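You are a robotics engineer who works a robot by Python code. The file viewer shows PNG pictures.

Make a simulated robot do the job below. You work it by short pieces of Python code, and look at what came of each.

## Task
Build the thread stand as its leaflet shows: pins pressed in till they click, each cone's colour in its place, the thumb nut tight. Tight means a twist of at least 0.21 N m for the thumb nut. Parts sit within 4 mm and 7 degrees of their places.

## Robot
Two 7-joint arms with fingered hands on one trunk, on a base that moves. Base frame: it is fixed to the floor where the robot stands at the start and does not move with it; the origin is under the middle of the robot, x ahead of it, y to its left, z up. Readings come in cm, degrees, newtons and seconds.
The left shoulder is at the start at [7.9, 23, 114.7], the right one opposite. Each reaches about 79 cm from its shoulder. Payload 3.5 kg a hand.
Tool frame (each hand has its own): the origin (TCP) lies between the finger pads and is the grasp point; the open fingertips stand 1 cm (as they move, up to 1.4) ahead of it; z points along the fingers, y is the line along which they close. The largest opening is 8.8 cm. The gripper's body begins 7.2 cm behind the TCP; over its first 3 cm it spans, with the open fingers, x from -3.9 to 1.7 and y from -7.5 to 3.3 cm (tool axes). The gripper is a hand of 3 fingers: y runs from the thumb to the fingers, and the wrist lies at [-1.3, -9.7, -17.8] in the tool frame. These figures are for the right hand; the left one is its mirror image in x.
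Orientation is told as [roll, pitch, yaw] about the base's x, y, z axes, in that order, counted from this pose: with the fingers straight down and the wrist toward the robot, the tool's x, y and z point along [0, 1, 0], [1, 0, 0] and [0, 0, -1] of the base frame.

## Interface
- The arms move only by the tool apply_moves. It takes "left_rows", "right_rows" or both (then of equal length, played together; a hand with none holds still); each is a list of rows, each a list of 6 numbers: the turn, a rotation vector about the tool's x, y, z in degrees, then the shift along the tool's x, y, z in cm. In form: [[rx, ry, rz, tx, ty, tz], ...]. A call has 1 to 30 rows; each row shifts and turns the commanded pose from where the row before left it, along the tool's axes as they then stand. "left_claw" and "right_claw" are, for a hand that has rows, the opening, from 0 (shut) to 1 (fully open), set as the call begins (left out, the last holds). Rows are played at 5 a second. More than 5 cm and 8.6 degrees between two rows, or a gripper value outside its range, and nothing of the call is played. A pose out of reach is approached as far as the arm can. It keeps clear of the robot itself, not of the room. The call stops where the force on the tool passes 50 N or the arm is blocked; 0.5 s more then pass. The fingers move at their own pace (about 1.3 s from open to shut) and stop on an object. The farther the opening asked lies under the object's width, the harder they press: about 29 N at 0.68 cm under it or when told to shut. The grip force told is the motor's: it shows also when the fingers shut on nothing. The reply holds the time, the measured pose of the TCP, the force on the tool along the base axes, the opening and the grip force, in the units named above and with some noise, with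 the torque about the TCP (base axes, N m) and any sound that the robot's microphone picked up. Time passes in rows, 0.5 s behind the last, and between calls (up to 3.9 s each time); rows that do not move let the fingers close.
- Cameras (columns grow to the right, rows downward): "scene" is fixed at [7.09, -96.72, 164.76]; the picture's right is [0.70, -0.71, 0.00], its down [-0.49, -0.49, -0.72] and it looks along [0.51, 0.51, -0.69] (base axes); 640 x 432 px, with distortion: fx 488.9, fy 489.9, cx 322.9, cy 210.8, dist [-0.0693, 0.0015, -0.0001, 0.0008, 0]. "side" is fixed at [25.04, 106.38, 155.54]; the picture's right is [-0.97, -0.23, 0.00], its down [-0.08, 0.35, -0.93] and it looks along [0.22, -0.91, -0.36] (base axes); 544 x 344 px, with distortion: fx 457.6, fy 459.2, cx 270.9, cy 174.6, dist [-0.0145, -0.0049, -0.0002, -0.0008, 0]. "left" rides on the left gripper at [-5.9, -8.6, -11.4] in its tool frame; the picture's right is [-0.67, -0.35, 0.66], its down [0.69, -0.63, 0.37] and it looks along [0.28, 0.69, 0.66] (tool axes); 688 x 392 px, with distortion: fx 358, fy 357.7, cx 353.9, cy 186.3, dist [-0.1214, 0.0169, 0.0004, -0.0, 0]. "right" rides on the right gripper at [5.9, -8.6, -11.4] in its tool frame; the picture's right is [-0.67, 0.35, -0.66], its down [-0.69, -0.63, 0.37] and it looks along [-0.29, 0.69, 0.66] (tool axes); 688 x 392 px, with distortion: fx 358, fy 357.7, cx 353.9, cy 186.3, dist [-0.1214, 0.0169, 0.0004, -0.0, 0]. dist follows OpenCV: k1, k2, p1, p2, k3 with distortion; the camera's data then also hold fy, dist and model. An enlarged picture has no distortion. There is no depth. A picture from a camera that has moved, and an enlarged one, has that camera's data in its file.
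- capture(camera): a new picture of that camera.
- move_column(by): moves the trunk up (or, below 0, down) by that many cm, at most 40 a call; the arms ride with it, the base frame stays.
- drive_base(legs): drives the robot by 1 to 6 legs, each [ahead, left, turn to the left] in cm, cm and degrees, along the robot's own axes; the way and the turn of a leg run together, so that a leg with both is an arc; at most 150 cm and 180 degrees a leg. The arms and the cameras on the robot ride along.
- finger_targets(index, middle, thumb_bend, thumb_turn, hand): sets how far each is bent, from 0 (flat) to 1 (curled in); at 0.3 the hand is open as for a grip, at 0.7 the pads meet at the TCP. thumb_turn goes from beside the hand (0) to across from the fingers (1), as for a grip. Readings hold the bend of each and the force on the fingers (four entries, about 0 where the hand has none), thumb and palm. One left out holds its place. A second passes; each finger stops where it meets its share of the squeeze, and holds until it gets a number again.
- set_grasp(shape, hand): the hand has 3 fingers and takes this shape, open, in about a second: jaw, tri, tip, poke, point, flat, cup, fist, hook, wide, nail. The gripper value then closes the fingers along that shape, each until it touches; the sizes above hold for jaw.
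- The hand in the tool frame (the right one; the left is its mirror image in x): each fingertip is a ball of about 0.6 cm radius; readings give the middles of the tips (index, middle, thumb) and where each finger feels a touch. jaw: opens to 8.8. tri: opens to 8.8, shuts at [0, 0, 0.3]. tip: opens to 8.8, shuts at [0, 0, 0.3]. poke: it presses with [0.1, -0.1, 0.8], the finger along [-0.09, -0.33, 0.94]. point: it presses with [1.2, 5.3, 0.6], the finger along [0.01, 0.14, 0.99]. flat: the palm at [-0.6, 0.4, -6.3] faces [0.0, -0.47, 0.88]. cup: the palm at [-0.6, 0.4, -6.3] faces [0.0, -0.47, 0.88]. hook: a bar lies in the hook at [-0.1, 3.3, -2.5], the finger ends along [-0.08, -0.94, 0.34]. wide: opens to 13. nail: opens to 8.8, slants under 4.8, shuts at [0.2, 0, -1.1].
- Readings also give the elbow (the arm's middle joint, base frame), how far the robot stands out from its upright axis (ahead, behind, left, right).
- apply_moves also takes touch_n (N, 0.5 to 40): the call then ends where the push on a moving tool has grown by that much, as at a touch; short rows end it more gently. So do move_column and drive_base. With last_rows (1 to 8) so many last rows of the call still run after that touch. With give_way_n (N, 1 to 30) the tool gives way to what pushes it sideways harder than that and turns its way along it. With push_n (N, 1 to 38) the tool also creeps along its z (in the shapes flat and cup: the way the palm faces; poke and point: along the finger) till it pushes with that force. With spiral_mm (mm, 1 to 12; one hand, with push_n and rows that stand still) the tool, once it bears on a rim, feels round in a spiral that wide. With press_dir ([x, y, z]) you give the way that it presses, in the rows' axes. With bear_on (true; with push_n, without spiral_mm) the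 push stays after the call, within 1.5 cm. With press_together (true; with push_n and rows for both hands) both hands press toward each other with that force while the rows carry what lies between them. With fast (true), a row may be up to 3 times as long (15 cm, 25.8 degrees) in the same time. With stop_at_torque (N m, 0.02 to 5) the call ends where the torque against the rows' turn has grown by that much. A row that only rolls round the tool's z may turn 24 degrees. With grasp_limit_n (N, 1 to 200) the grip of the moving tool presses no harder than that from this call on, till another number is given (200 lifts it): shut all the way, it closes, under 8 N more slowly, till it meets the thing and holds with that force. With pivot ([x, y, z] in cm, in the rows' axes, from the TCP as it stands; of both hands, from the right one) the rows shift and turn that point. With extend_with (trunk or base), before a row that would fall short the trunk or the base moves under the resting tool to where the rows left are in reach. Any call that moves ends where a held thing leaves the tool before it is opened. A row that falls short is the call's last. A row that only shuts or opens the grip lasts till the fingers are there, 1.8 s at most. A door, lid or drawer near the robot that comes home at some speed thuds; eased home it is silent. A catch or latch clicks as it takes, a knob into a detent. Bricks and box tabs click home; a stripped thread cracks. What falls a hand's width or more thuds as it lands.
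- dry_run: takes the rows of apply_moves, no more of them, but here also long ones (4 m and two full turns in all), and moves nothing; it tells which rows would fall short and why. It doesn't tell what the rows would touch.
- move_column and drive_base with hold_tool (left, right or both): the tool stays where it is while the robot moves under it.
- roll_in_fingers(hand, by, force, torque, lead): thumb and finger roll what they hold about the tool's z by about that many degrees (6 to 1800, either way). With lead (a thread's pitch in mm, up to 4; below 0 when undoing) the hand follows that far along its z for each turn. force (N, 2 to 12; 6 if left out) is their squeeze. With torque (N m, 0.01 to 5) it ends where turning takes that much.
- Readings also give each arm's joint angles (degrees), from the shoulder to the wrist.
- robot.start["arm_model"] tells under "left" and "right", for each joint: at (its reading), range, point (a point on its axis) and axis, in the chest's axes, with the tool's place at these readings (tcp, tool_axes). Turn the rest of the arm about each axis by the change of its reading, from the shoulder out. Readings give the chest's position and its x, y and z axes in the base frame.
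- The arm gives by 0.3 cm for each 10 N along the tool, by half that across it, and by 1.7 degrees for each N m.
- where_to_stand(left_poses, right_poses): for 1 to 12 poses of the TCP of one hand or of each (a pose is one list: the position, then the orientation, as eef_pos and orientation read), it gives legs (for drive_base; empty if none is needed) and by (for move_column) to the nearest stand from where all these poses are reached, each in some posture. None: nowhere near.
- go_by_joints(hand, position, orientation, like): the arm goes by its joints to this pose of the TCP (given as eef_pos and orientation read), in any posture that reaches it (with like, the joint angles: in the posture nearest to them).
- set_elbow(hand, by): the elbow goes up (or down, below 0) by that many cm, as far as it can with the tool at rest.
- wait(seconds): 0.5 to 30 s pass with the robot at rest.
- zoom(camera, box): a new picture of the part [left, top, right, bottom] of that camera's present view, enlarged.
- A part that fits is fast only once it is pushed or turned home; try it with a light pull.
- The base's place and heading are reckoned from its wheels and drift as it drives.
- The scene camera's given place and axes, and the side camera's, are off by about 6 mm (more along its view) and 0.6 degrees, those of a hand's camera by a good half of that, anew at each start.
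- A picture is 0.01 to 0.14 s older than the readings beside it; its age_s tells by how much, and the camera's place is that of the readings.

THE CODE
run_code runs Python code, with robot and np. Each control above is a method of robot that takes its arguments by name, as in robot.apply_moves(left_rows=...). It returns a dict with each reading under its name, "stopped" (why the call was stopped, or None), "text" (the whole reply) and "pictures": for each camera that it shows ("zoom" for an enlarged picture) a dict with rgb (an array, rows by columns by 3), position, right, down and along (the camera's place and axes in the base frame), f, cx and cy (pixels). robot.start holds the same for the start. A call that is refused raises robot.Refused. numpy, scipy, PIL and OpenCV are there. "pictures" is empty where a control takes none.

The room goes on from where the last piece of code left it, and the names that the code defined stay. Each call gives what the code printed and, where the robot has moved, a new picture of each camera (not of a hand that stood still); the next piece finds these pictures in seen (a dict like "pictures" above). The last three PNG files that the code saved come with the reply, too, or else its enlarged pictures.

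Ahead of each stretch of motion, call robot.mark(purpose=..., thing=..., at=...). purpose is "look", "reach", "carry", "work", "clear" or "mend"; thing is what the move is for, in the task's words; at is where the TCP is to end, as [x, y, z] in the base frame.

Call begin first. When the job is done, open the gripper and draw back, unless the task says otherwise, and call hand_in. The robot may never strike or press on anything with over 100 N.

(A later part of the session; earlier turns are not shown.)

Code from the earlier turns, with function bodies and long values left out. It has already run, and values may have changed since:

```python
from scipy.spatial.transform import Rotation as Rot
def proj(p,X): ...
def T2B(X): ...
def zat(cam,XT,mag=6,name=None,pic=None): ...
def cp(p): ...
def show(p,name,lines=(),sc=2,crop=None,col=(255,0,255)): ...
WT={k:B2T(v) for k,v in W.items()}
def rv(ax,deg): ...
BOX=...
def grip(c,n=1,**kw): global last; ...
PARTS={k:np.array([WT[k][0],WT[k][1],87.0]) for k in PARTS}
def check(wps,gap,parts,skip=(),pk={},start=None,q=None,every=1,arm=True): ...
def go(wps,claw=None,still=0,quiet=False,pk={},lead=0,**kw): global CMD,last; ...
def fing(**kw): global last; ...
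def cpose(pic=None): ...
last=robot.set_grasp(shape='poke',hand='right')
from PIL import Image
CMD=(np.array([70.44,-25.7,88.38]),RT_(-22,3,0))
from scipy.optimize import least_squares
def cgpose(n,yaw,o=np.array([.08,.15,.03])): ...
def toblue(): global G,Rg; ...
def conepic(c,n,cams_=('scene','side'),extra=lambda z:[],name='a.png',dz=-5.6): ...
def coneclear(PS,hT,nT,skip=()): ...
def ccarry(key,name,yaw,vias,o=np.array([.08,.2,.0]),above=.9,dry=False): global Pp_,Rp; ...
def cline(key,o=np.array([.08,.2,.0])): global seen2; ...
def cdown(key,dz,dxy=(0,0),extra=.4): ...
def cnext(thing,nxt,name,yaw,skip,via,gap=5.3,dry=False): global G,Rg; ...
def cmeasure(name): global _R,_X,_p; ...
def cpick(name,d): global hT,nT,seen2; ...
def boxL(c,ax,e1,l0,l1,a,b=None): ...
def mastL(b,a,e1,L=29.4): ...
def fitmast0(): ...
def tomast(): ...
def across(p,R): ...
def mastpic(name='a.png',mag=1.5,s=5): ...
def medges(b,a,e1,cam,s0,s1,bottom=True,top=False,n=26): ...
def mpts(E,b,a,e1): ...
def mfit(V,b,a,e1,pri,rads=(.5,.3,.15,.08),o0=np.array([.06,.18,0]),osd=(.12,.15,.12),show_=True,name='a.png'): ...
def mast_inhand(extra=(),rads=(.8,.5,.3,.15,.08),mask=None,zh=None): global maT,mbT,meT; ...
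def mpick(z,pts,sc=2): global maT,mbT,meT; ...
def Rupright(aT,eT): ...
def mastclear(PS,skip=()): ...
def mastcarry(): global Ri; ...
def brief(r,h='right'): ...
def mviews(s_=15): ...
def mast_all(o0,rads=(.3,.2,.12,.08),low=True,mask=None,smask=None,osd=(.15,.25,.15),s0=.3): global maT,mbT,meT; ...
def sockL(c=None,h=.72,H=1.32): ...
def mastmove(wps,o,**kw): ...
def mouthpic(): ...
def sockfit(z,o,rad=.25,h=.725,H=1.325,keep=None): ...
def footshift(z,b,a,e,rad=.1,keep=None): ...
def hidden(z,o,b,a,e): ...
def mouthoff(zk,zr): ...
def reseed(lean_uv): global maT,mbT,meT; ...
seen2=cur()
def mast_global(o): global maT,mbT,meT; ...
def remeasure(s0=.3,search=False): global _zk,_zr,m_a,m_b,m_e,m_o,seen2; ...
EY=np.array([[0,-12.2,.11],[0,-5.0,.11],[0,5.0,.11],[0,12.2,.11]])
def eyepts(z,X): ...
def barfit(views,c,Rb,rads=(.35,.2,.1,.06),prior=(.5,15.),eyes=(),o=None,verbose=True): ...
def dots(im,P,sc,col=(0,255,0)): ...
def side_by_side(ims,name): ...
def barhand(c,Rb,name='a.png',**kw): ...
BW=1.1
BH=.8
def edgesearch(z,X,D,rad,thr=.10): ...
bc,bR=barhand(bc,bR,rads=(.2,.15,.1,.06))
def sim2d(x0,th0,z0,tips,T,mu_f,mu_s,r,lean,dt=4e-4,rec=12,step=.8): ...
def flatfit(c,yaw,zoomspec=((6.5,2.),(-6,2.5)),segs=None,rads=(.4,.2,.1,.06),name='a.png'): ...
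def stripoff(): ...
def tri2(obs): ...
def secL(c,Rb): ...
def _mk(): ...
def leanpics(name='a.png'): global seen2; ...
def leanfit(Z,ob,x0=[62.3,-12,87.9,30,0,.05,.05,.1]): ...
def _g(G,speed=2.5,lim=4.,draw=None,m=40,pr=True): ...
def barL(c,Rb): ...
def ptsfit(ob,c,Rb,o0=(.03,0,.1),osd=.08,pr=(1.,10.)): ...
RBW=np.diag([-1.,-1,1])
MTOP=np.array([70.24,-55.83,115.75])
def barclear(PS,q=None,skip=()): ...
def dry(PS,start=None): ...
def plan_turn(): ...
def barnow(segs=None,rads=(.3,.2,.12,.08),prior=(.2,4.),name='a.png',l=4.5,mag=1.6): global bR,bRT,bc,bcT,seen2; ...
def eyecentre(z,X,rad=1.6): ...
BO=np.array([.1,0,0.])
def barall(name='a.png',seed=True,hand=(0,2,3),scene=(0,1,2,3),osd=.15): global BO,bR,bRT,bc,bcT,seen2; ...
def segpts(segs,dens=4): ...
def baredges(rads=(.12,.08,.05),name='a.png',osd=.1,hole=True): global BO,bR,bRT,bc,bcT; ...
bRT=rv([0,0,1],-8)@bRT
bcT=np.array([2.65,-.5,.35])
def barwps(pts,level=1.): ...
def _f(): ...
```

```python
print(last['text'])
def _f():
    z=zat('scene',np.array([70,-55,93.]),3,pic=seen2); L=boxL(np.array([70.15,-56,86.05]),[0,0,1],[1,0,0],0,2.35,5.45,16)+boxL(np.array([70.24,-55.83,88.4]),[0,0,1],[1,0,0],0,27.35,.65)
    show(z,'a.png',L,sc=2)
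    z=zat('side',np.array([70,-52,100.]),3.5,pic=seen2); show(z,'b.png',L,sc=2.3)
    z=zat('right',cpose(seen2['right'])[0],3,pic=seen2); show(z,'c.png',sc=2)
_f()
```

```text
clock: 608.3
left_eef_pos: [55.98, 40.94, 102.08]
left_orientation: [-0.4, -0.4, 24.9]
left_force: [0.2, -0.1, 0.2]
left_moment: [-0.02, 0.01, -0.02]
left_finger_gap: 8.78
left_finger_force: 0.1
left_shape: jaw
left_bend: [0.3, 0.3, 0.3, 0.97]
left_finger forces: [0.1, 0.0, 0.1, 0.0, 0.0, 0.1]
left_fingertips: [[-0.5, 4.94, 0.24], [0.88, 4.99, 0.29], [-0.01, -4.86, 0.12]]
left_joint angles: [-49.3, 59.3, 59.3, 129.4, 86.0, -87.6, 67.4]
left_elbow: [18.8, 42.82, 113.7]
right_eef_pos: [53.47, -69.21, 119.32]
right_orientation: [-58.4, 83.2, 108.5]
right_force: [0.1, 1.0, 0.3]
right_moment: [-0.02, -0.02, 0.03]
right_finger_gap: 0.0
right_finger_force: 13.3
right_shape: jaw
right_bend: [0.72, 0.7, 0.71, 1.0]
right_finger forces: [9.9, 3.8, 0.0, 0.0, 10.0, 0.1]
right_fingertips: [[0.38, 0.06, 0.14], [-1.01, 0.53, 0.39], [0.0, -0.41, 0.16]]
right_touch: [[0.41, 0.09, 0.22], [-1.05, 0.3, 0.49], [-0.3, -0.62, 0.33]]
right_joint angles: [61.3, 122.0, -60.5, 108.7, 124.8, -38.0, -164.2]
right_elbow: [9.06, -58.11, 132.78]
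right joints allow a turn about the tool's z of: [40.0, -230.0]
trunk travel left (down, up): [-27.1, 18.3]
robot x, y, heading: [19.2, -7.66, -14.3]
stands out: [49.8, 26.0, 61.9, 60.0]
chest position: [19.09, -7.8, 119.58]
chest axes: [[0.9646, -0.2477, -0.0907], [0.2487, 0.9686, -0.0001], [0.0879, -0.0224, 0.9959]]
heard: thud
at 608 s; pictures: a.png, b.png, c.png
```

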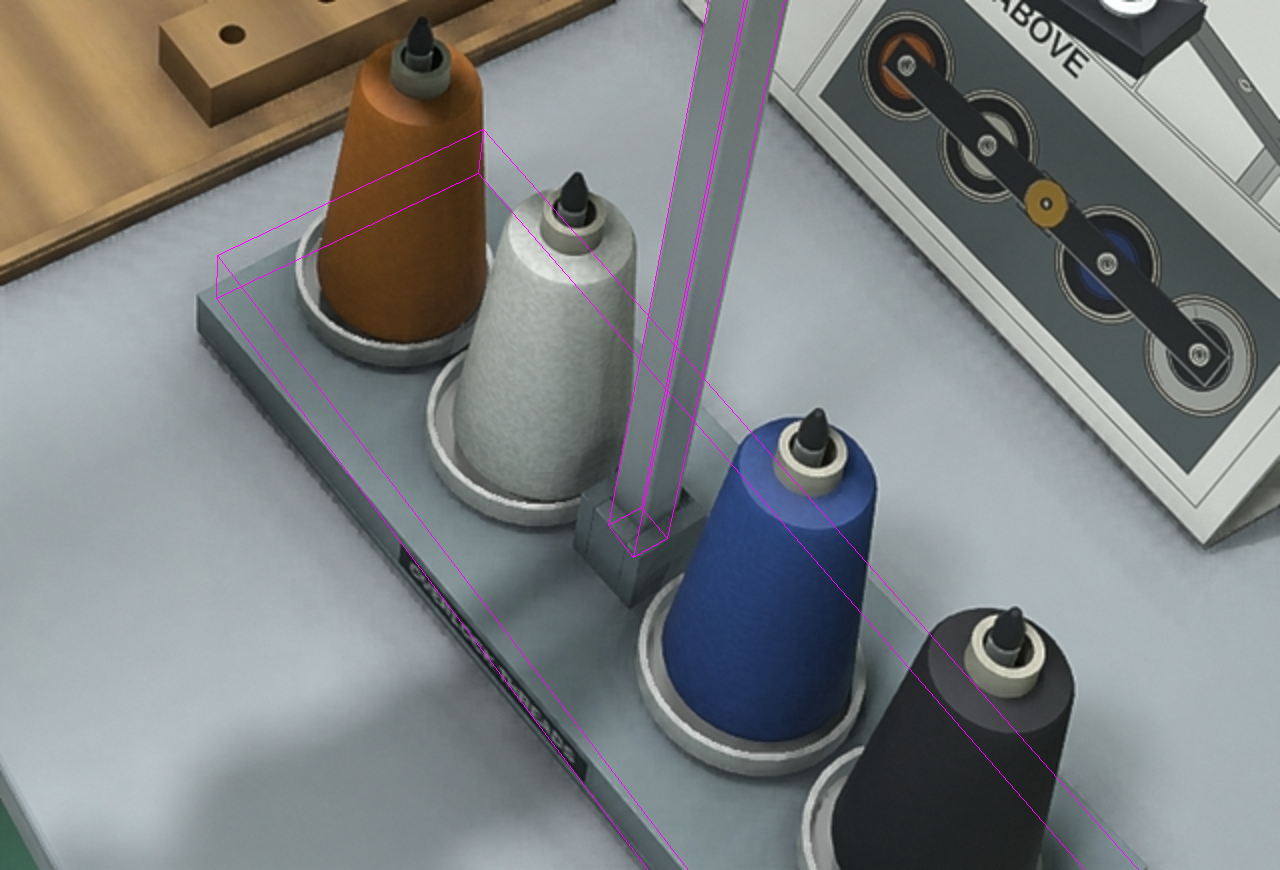

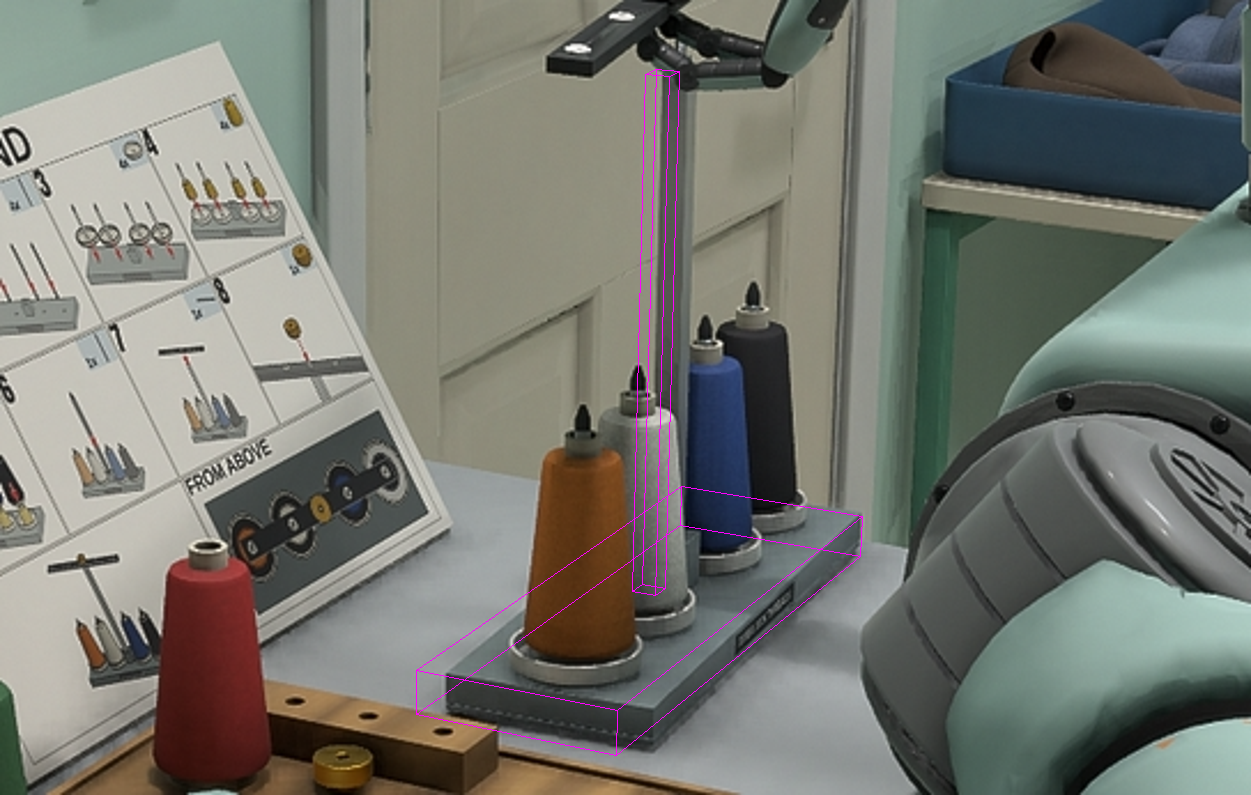

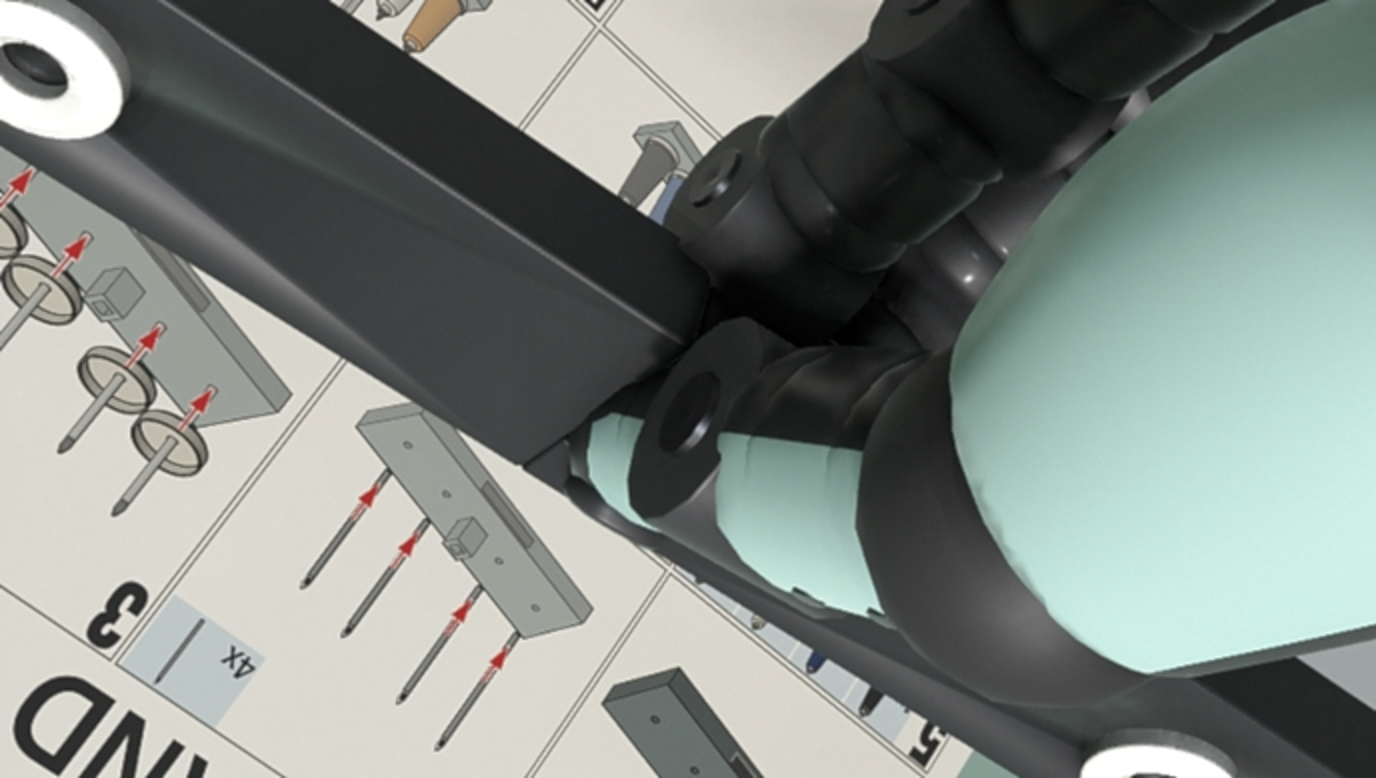

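```python
def standpose():
    Zs=zat('scene',np.array([70,-55,93.]),3,pic=seen2); Zd=zat('side',np.array([70,-52,100.]),3.5,pic=seen2)
    tips=[tri2([(Zs,a[0],a[1],2.),(Zd,b[0],b[1],2.3)]) for a,b in (((421,18),(585,405)),((575,173),(639,367)),((819,409),(706,316)),((1015,607),(753,283)))]
    tips=np.array(tips); print(tips.round(2)); k=np.polyfit(tips[:,1],tips[:,0],1); print('row: u at its middle %.2f, v %.2f, yaw %.2f'%(tips[:,0].mean(),tips[:,1].mean(),-np.degrees(np.arctan(k[0]))))
    return tips
_tips=standpose()
bcT=np.array([0.1,-.6,.5]); bRT=Rot.from_matrix(rv([0,1,0],-6)@np.array([[0,1,-.12],[0,-.12,-1],[-1,0,0]])).as_matrix()
def _f():
    global bc,bR,bcT,bRT,BO
    p,R=cpose(seen2['right']); c,Rb=p+R@bcT,R@bRT; zr=dict(seen2['right']); zr['cam']='right'; zs=dict(seen2['scene']); zs['cam']='scene'
    ob=[(zr,1.,uv,EY[k]) for uv,k in (((60,77),3),((234,197),2),((427,318),1),((520,374),0))]+[(zs,1.,uv,EY[k]) for uv,k in (((484,233),3),((440,202),2),((388,168),1),((355,146),0))]
    bc,bR,BO=ptsfit(ob,c,Rb,o0=(.08,.1,-.05),osd=.1,pr=(1.,4.)); bcT,bRT=R.T@(bc-p),R.T@bR
    barall(name=None); baredges(hole=False)
_f()
```

```text
[[ 68.85 -44.51 101.9 ]
 [ 69.27 -51.66 101.82]
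 [ 69.95 -61.5  101.85]
 [ 70.31 -68.59 101.82]]
row: u at its middle 69.59, v -56.56, yaw 3.53
worst 3.8 offset [-0.03  0.31  0.05]
[('right', np.float64(-12.2)), ('right', np.float64(5.0)), ('scene', np.float64(-12.2)), ('scene', np.float64(-5.0)), ('scene', np.float64(5.0)), ('scene', np.float64(12.2))]
worst 0.9 offset [ 0.01  0.18 -0.07]
bar in tool [ 0.03 -0.65 -0.07] turned in the hand by [ 0.   0.  -0.1] | fixed cams [ 69.76 -53.19 119.9 ] off level/square about u,v,z [-1.12  2.84  8.73]
edges: res 0.43 in tool [ 0.04 -0.58  0.11] offset [-0.15  0.1   0.08] | fixed cams [ 69.77 -53.27 119.96] off about u,v,z [-0.77 -2.65  8.59]
at 608 s; pictures: a.png
```

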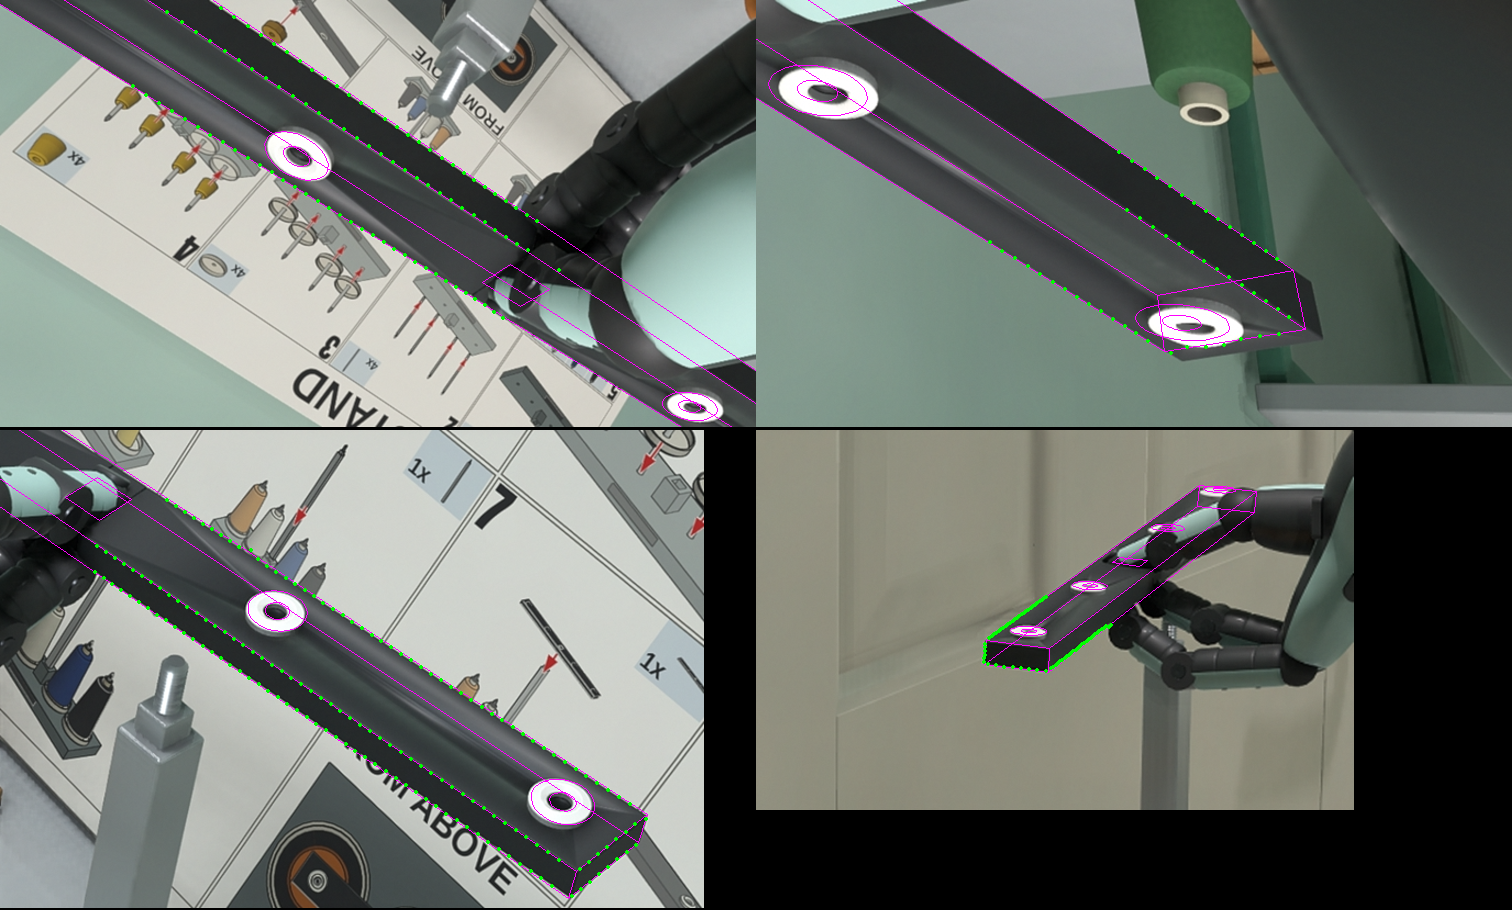

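```python
def _f():
    global MTOP,SYAW
    SYAW=3.5; c0=np.array([70.24,-55.82,0]); c1=np.array([69.59,-56.56,0]); Rz=rv([0,0,1],SYAW)
    for k in PARTS:
        if k not in ('red','green','nut'): PARTS[k]=Rz@(np.array(PARTS[k])-c0)+c1
    for k in ('b0','b1','b2','b3','sock'): WT[k]=Rz@(np.array(WT[k])-c0)+c1
    MTOP=c1+[0,0,115.75]; BOX['mast']=([68.85,-57.3,88.4],[70.35,-55.8,117.9]); BOX['plate']=([63.2,-72.9,86],[76,-40.3,88.4]); BOX['socket']=([68.2,-57.9,88.4],[71,-55.2,91.4])
_f()
def barwps(pts,yaw=0.,level=1.):
    """pts: (place of the middle of the bar's top face in the fixed cameras' frame, speed, blend)"""
    p,R=cpose(seen2['right']); dR=Rot.from_rotvec(Rot.from_matrix(rv([0,0,1],yaw)@RBW@bR.T).as_rotvec()*level).as_matrix(); Rn=dR@R
    return [(CMD[0]+(np.array(w[0])-BO-Rn@bcT-p),dR@CMD[1])+tuple(w[1:]) for w in pts]
def _f():
    W=[(CMD[0]+[0,.8,3.],CMD[1],1.5,2.)]+barwps([([75.5,-45,123.],None,4.)],yaw=-3.8,level=.2)+barwps([([79.5,-24,112.],None,6.),([80.1,-19,104.],2.5,2.),([80.1,-19,101.2],1.2)],yaw=-3.8); pk=dict(vmax=3.,wmax=4.,acc=.6)
    PS,q=check(W,.3,PARTS,start=CMD,pk=pk); Q=barclear(PS); print(Q[::4].round()); r=dry(PS); return W,pk
W_bar,pk_bar=_f()
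```

```text
23 rows: 1.6mast 2.0mast 2.9mast 3.8mast 5.5mast 7.7mast 9.9mast 12.3mast 13.7mast 14.7mast 15.6pinB0 14.3red 12.7red 11.4red 10.3red 9.1red 8.0red 7.2red 6.7red 6.3green 5.7green 5.5green 5.5red
   arm (np.float64(15.1), 'pinB0', 22) q end [ 75.  51. -74. 107.  59. -89. -58.] elbow [ 52. -42. 117.] err 0.00
  bar: 1.6mast/14 2.7mast/14 3.7mast/14 4.1mast/14 4.6mast/14 5.6mast/14 6.3mast/14 6.5mast/14 6.8mast/14 8.1mast/14 10.0mast/14 12.2mast/14 14.4mast/14 14.3pinB0/14 12.8red/14 11.1red/14 9.3red/14 7.3red/14 5.7red/14 4.5red/14 3.4red/14 2.4red/14 1.9red/14
[[  66.  121.  -64.  108.  124.  -40. -163.]
 [  76.  114.  -63.  109.  114.  -51. -144.]
 [  79.   97.  -62.  114.   92.  -64. -109.]
 [  82.   78.  -67.  117.   79.  -81.  -79.]
 [  82.   60.  -72.  112.   70.  -90.  -62.]
 [  77.   53.  -76.  108.   62.  -89.  -58.]]
every row is in reach
right fingertips at the last pose, as now bent (base frame): [[72.4, -39.2, 100.5], [73.1, -37.9, 100.2], [72.6, -38.9, 101.0]]
at 608 s; pictures: scene, side
```

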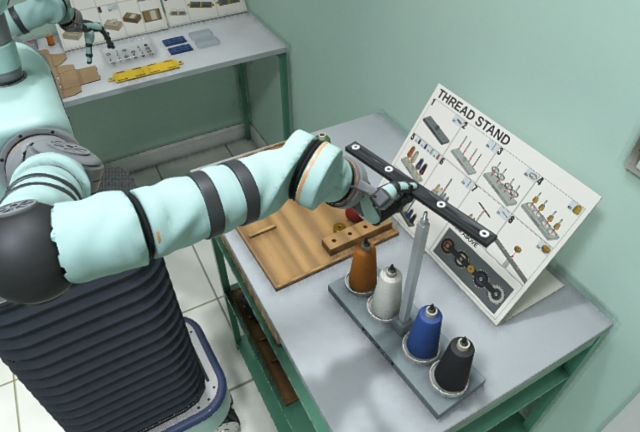

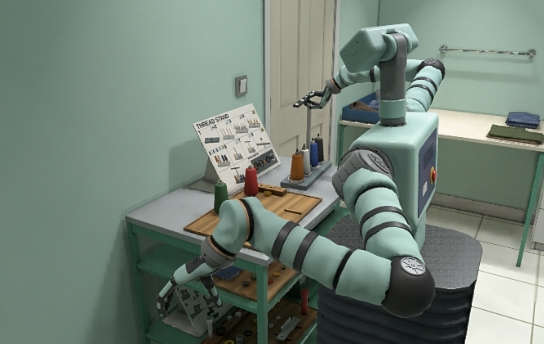

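```python
def _f():
    W=W_bar[:-1]+[(W_bar[-1][0]+[0,0,.8],)+W_bar[-1][1:]]
    robot.mark(purpose='mend',thing='guide bar',at=list(map(float,T2B([80.1,-19,98.6]))))
    go(W,pk=pk_bar); barall(name=None); baredges(hole=False)
_f()
```

```text
rows 22 miss [-0.09 -0.05 -0.2 ] [-0.1 -0.   0.4]
t 613.2 stop None | T [ 79.95 -18.81 101.2 ] ori [-46.3  81.1 123.5] F [-0.12  0.07 -0.6 ] M [-0.02 -0.01 -0.01] gap 0.0 grip 16.0
   tips [[0.47, -0.08, 0.22], [-0.91, 0.52, 0.44], [-0.04, -0.38, 0.24]] ff [12.7, 5.8, 0.0, 0.1, 16.9, 0.0] touch [[0.35, 0.05, 0.17], [-0.92, 0.23, 0.37], [-0.13, -0.66, 0.25]]
   q [69.2, 50.0, -65.9, 108.2, 59.5, -94.3, -61.8] meanF None
[('right', np.float64(-12.2)), ('right', np.float64(5.0)), ('scene', np.float64(-12.2)), ('scene', np.float64(-5.0)), ('scene', np.float64(5.0)), ('scene', np.float64(12.2))]
worst 1.1 offset [0.   0.02 0.04]
bar in tool [ 0.15 -0.71  0.03] turned in the hand by [-0.3 -3.3 -0.7] | fixed cams [ 80.13 -19.03 101.99] off level/square about u,v,z [-0.37 -0.09  0.08]
edges: res 0.39 in tool [-0.01 -0.61  0.17] offset [-0.05  0.02  0.02] | fixed cams [ 80.23 -18.87 101.88] off about u,v,z [-0.07  1.52  0.38]
at 613 s; pictures: scene, right, side, a.png
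```

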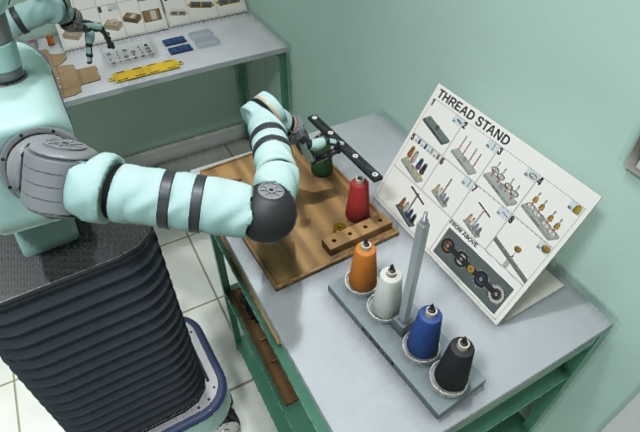

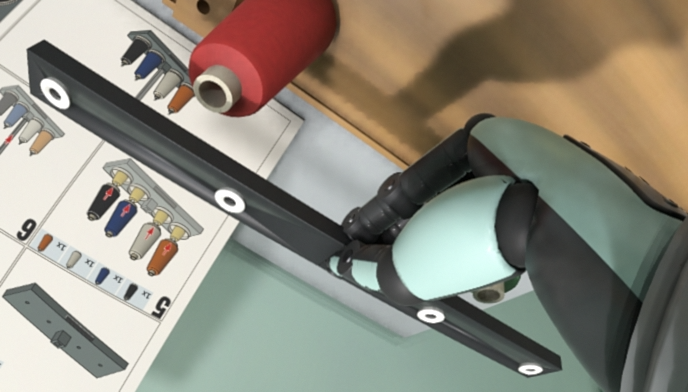

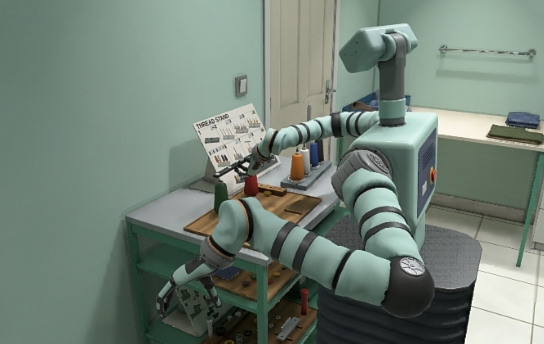

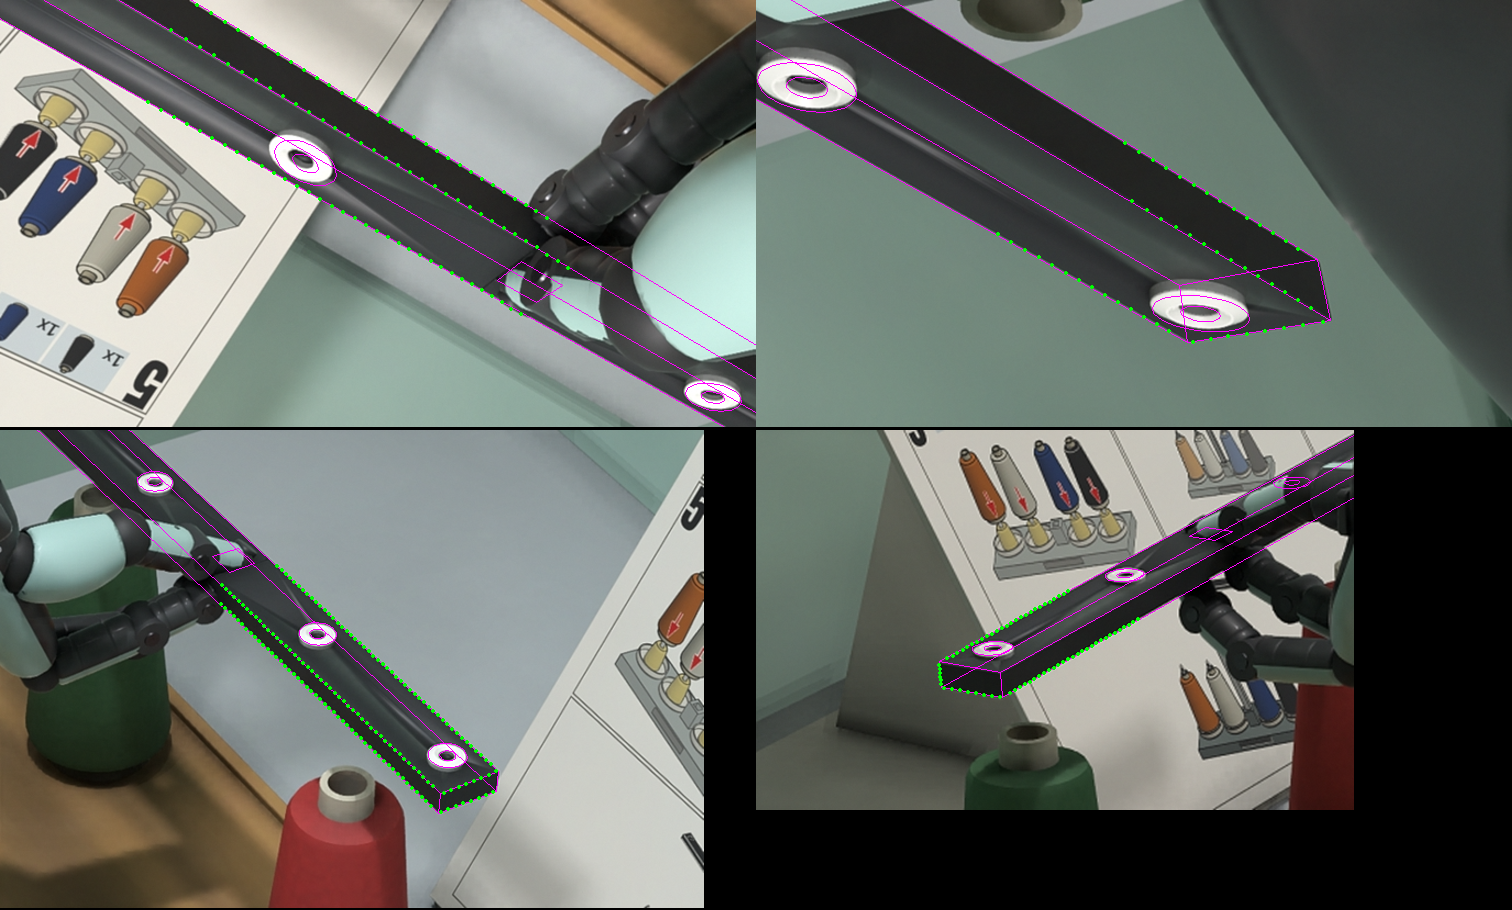

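```python
def _f():
    W=barwps([([80.12,-18.9,100.2],.8,.5),([80.12,-18.9,99.1],.25)],yaw=-3.8,level=1.)
    go(W,pk=dict(vmax=.8,wmax=2.),touch_n=1.8); barall(name=None); baredges(hole=False)
_f()
```

```text
rows 7 miss [0.1  0.06 0.08] [-0.4 -0.  -0.2]
t 615.7 stop None | T [ 80.02 -18.73  98.64] ori [-54.9  82.  110.3] F [ 0.46  0.23 -0.4 ] M [ 0.03 -0.   -0.02] gap 0.0 grip 15.5
   tips [[0.53, -0.09, 0.19], [-0.85, 0.42, 0.27], [0.01, -0.42, 0.21]] ff [12.7, 5.9, 0.1, 0.1, 17.7, 0.0] touch [[0.57, -0.02, 0.39], [-0.81, 0.27, 0.28], [-0.21, -0.61, 0.27]]
   q [67.1, 46.2, -67.9, 105.6, 54.8, -97.4, -55.2] meanF None
[('right', np.float64(-12.2)), ('right', np.float64(5.0)), ('scene', np.float64(-12.2)), ('scene', np.float64(-5.0)), ('scene', np.float64(5.0)), ('scene', np.float64(12.2))]
worst 0.7 offset [0.06 0.04 0.08]
bar in tool [ 0.16 -0.67 -0.  ] turned in the hand by [ 0.2  0.4 -0.5] | fixed cams [ 80.01 -18.99  99.35] off level/square about u,v,z [-0.8  -0.01 -4.68]
edges: res 0.32 in tool [ 0.01 -0.58  0.12] offset [-0.01  0.04  0.08] | fixed cams [ 80.1  -18.87  99.26] off about u,v,z [-0.54 -0.13 -4.4 ]
at 616 s; pictures: scene, right, side, a.png
```

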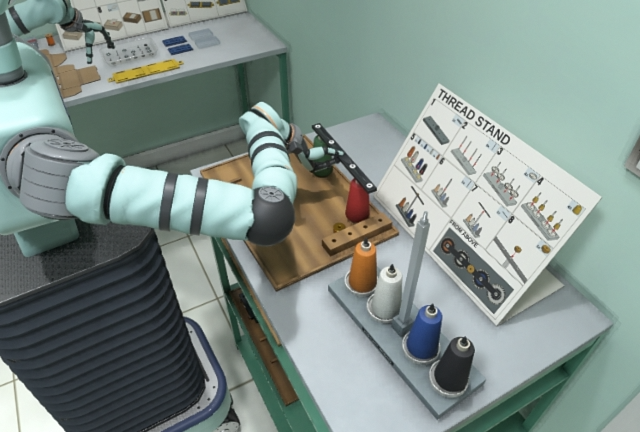

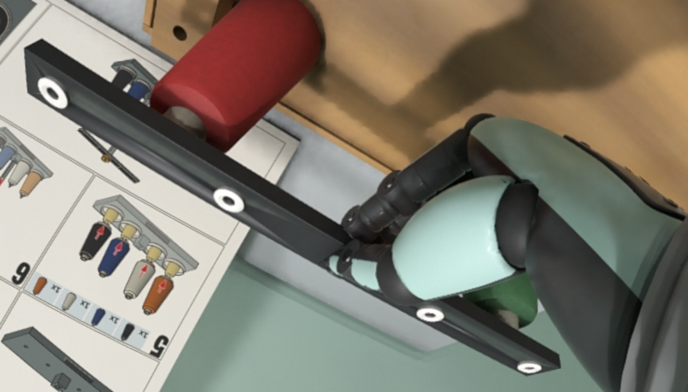

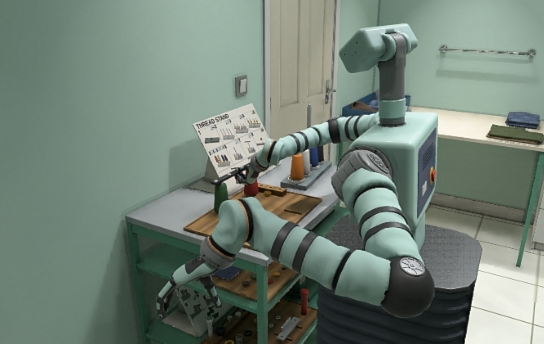

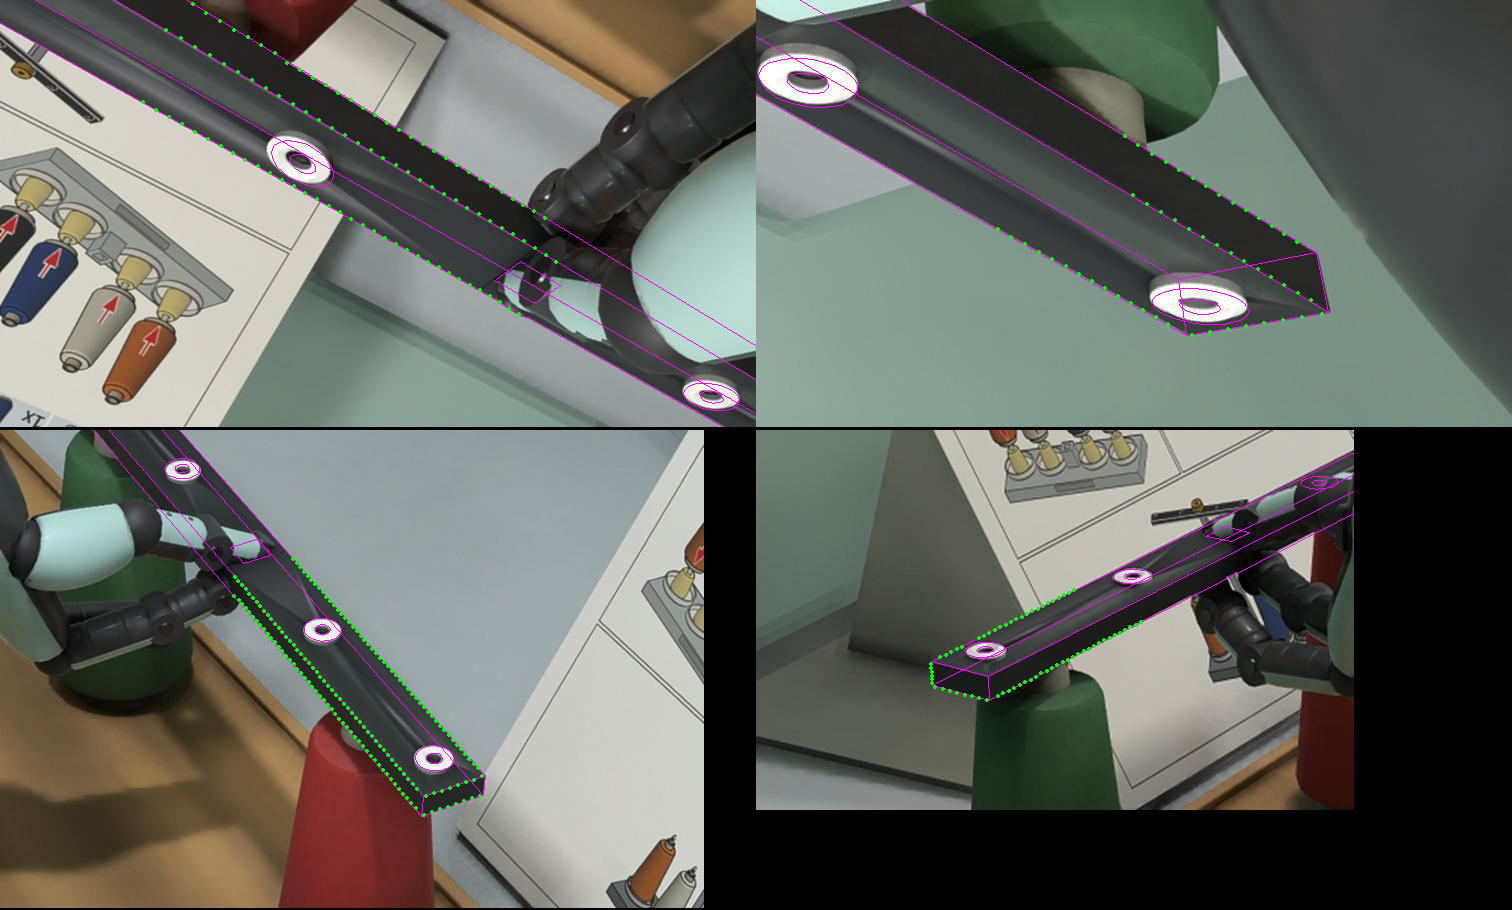

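```python
def _f():
    global bcT,bRT,bc,bR
    print(bRT.round(3))
    p,R=cpose(seen2['right']); along=-bR[:,1]; across=-bR[:,0]; c,Rb=bc.copy(),bR.copy()
    go([(CMD[0]+along*2.7-across*.15+[0,0,-.08],CMD[1],.9)],claw=2.3/8.8,lead=3)
    p,R=cpose(); bcT,bRT=R.T@(c-[0,0,.07]-p),R.T@Rb
    barall(name=None); baredges()
_f()
```

```text
[[ 0.18  0.97 -0.12]
 [ 0.06 -0.14 -0.99]
 [-0.98  0.17 -0.08]]
rows 7 miss [ 0.02 -0.08  0.24] [-0.3 -0.  -0.3]
t 618.6 stop None | T [ 80.02 -16.15  98.72] ori [-54.9  82.  110.2] F [ 0.35 -0.94  0.1 ] M [-0.    0.01  0.02] gap 2.39 grip 0.0
   tips [[0.53, 1.81, 0.31], [-0.89, 1.71, 0.38], [0.04, -1.85, 0.2]] ff [0.0, 0.1, 0.1, 0.0, 0.0, 0.0] touch None
   q [68.5, 41.6, -68.3, 103.0, 55.4, -100.3, -53.4] meanF None
[('right', np.float64(-12.2)), ('right', np.float64(5.0)), ('scene', np.float64(-12.2)), ('scene', np.float64(5.0)), ('scene', np.float64(12.2))]
worst 0.8 offset [ 0.03 -0.07 -0.03]
bar in tool [ 2.76 -0.93  0.64] turned in the hand by [-0.1  0.3  0.6] | fixed cams [ 80.08 -19.08  99.23] off level/square about u,v,z [ 0.   -0.15 -4.77]
edges: res 0.32 in tool [ 2.71 -0.89  0.73] offset [ 0.03  0.04 -0.1 ] | fixed cams [ 80.18 -18.94  99.11] off about u,v,z [ 0.27  0.09 -4.47]
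at 619 s; pictures: scene, right, side, a.png
```

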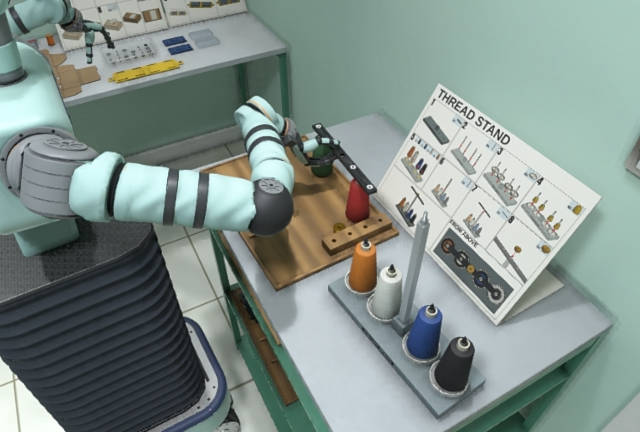

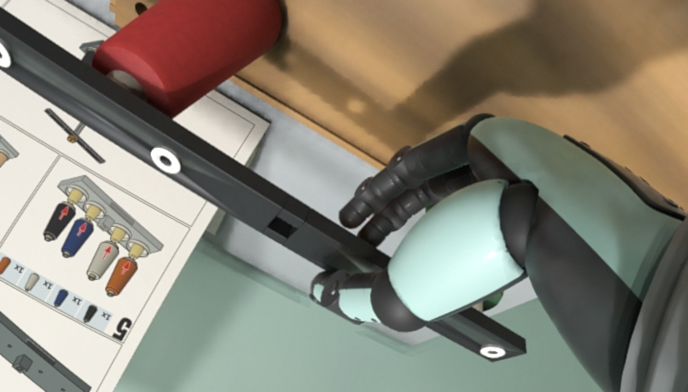

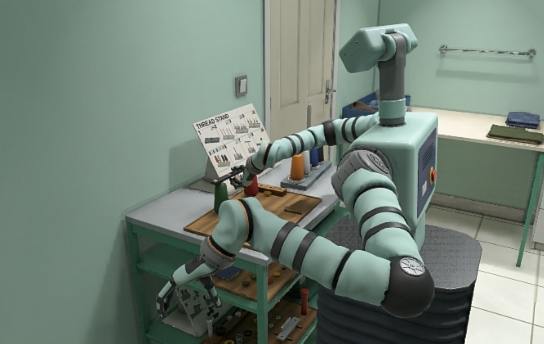

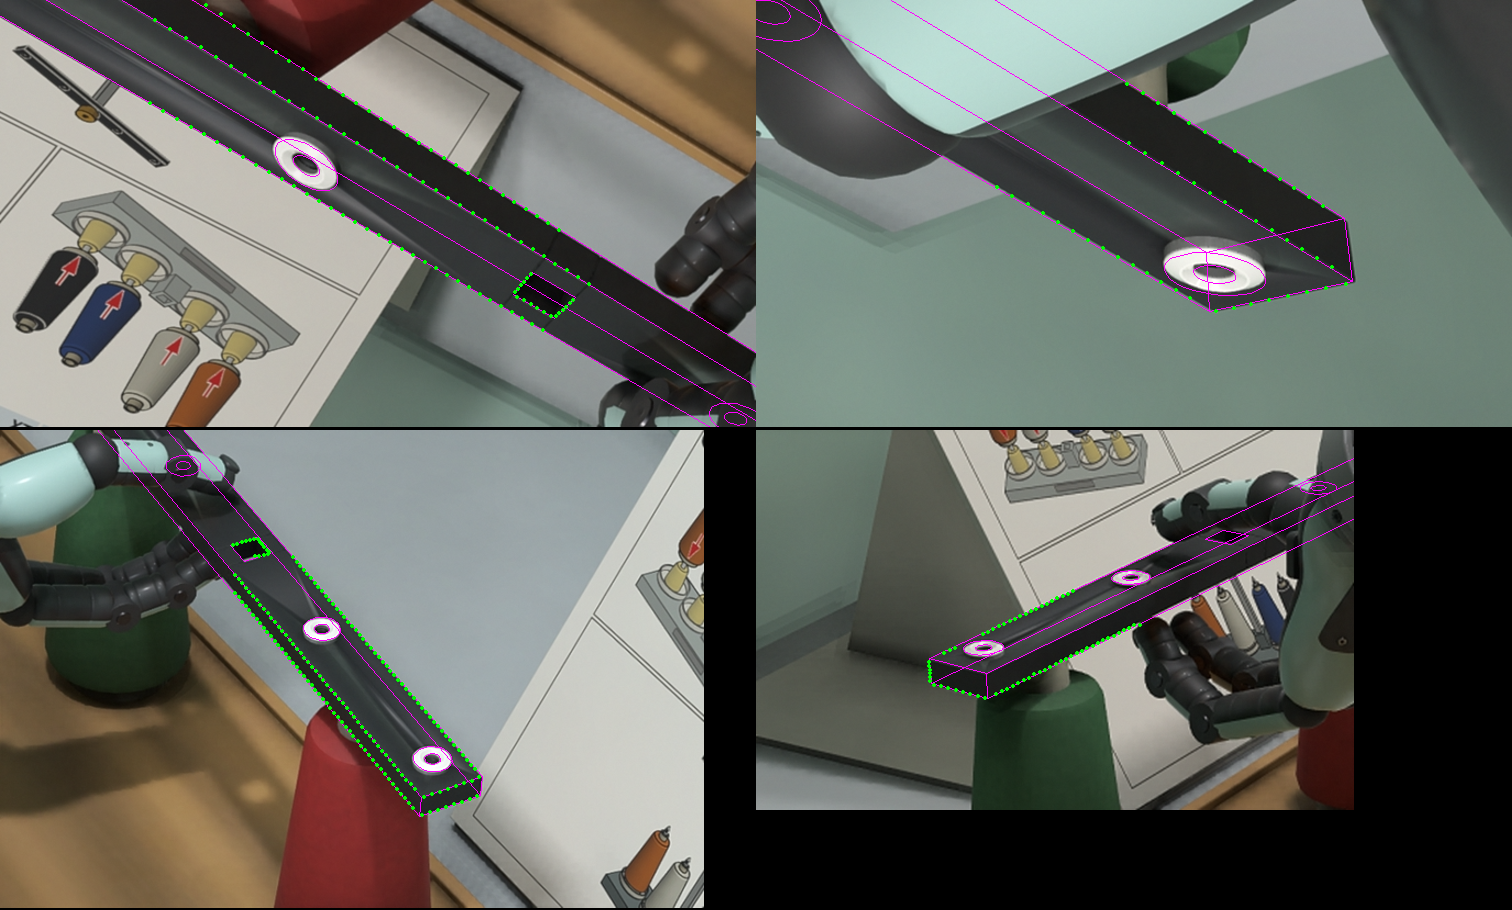

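```python
grip(0,1,grasp_limit_n=7.8)
barall(name=None); baredges()
```

```text
t 619.9 stop None | T [ 80.   -16.12  98.73] ori [-54.8  82.  110.5] F [0.41 0.01 0.1 ] M [-0.01 -0.    0.05] gap 0.45 grip 5.2
   tips [[0.51, 0.49, 0.4], [-0.95, 0.82, 0.31], [-0.03, -1.29, 0.32]] ff [1.0, 0.1, 0.0, 0.0, 0.7, 0.0] touch [[0.56, 0.04, 0.39], None, [0.07, -0.74, 0.28]]
   q [68.5, 41.6, -68.3, 103.1, 55.5, -100.3, -53.4] meanF [ 0.29  0.13 -0.04]
[('right', np.float64(-12.2)), ('right', np.float64(5.0)), ('scene', np.float64(-12.2)), ('scene', np.float64(5.0)), ('scene', np.float64(12.2))]
worst 0.3 offset [ 0.08  0.03 -0.09]
bar in tool [ 2.83 -1.06  0.76] turned in the hand by [-0.1  0.8  0.9] | fixed cams [ 80.21 -19.03  99.29] off level/square about u,v,z [ 1.08  0.07 -5.08]
edges: res 0.35 in tool [ 2.78 -1.03  0.82] offset [ 0.03  0.01 -0.05] | fixed cams [ 80.24 -19.02  99.3 ] off about u,v,z [ 1.27  0.12 -4.91]
at 620 s; pictures: scene, right, side, a.png
```

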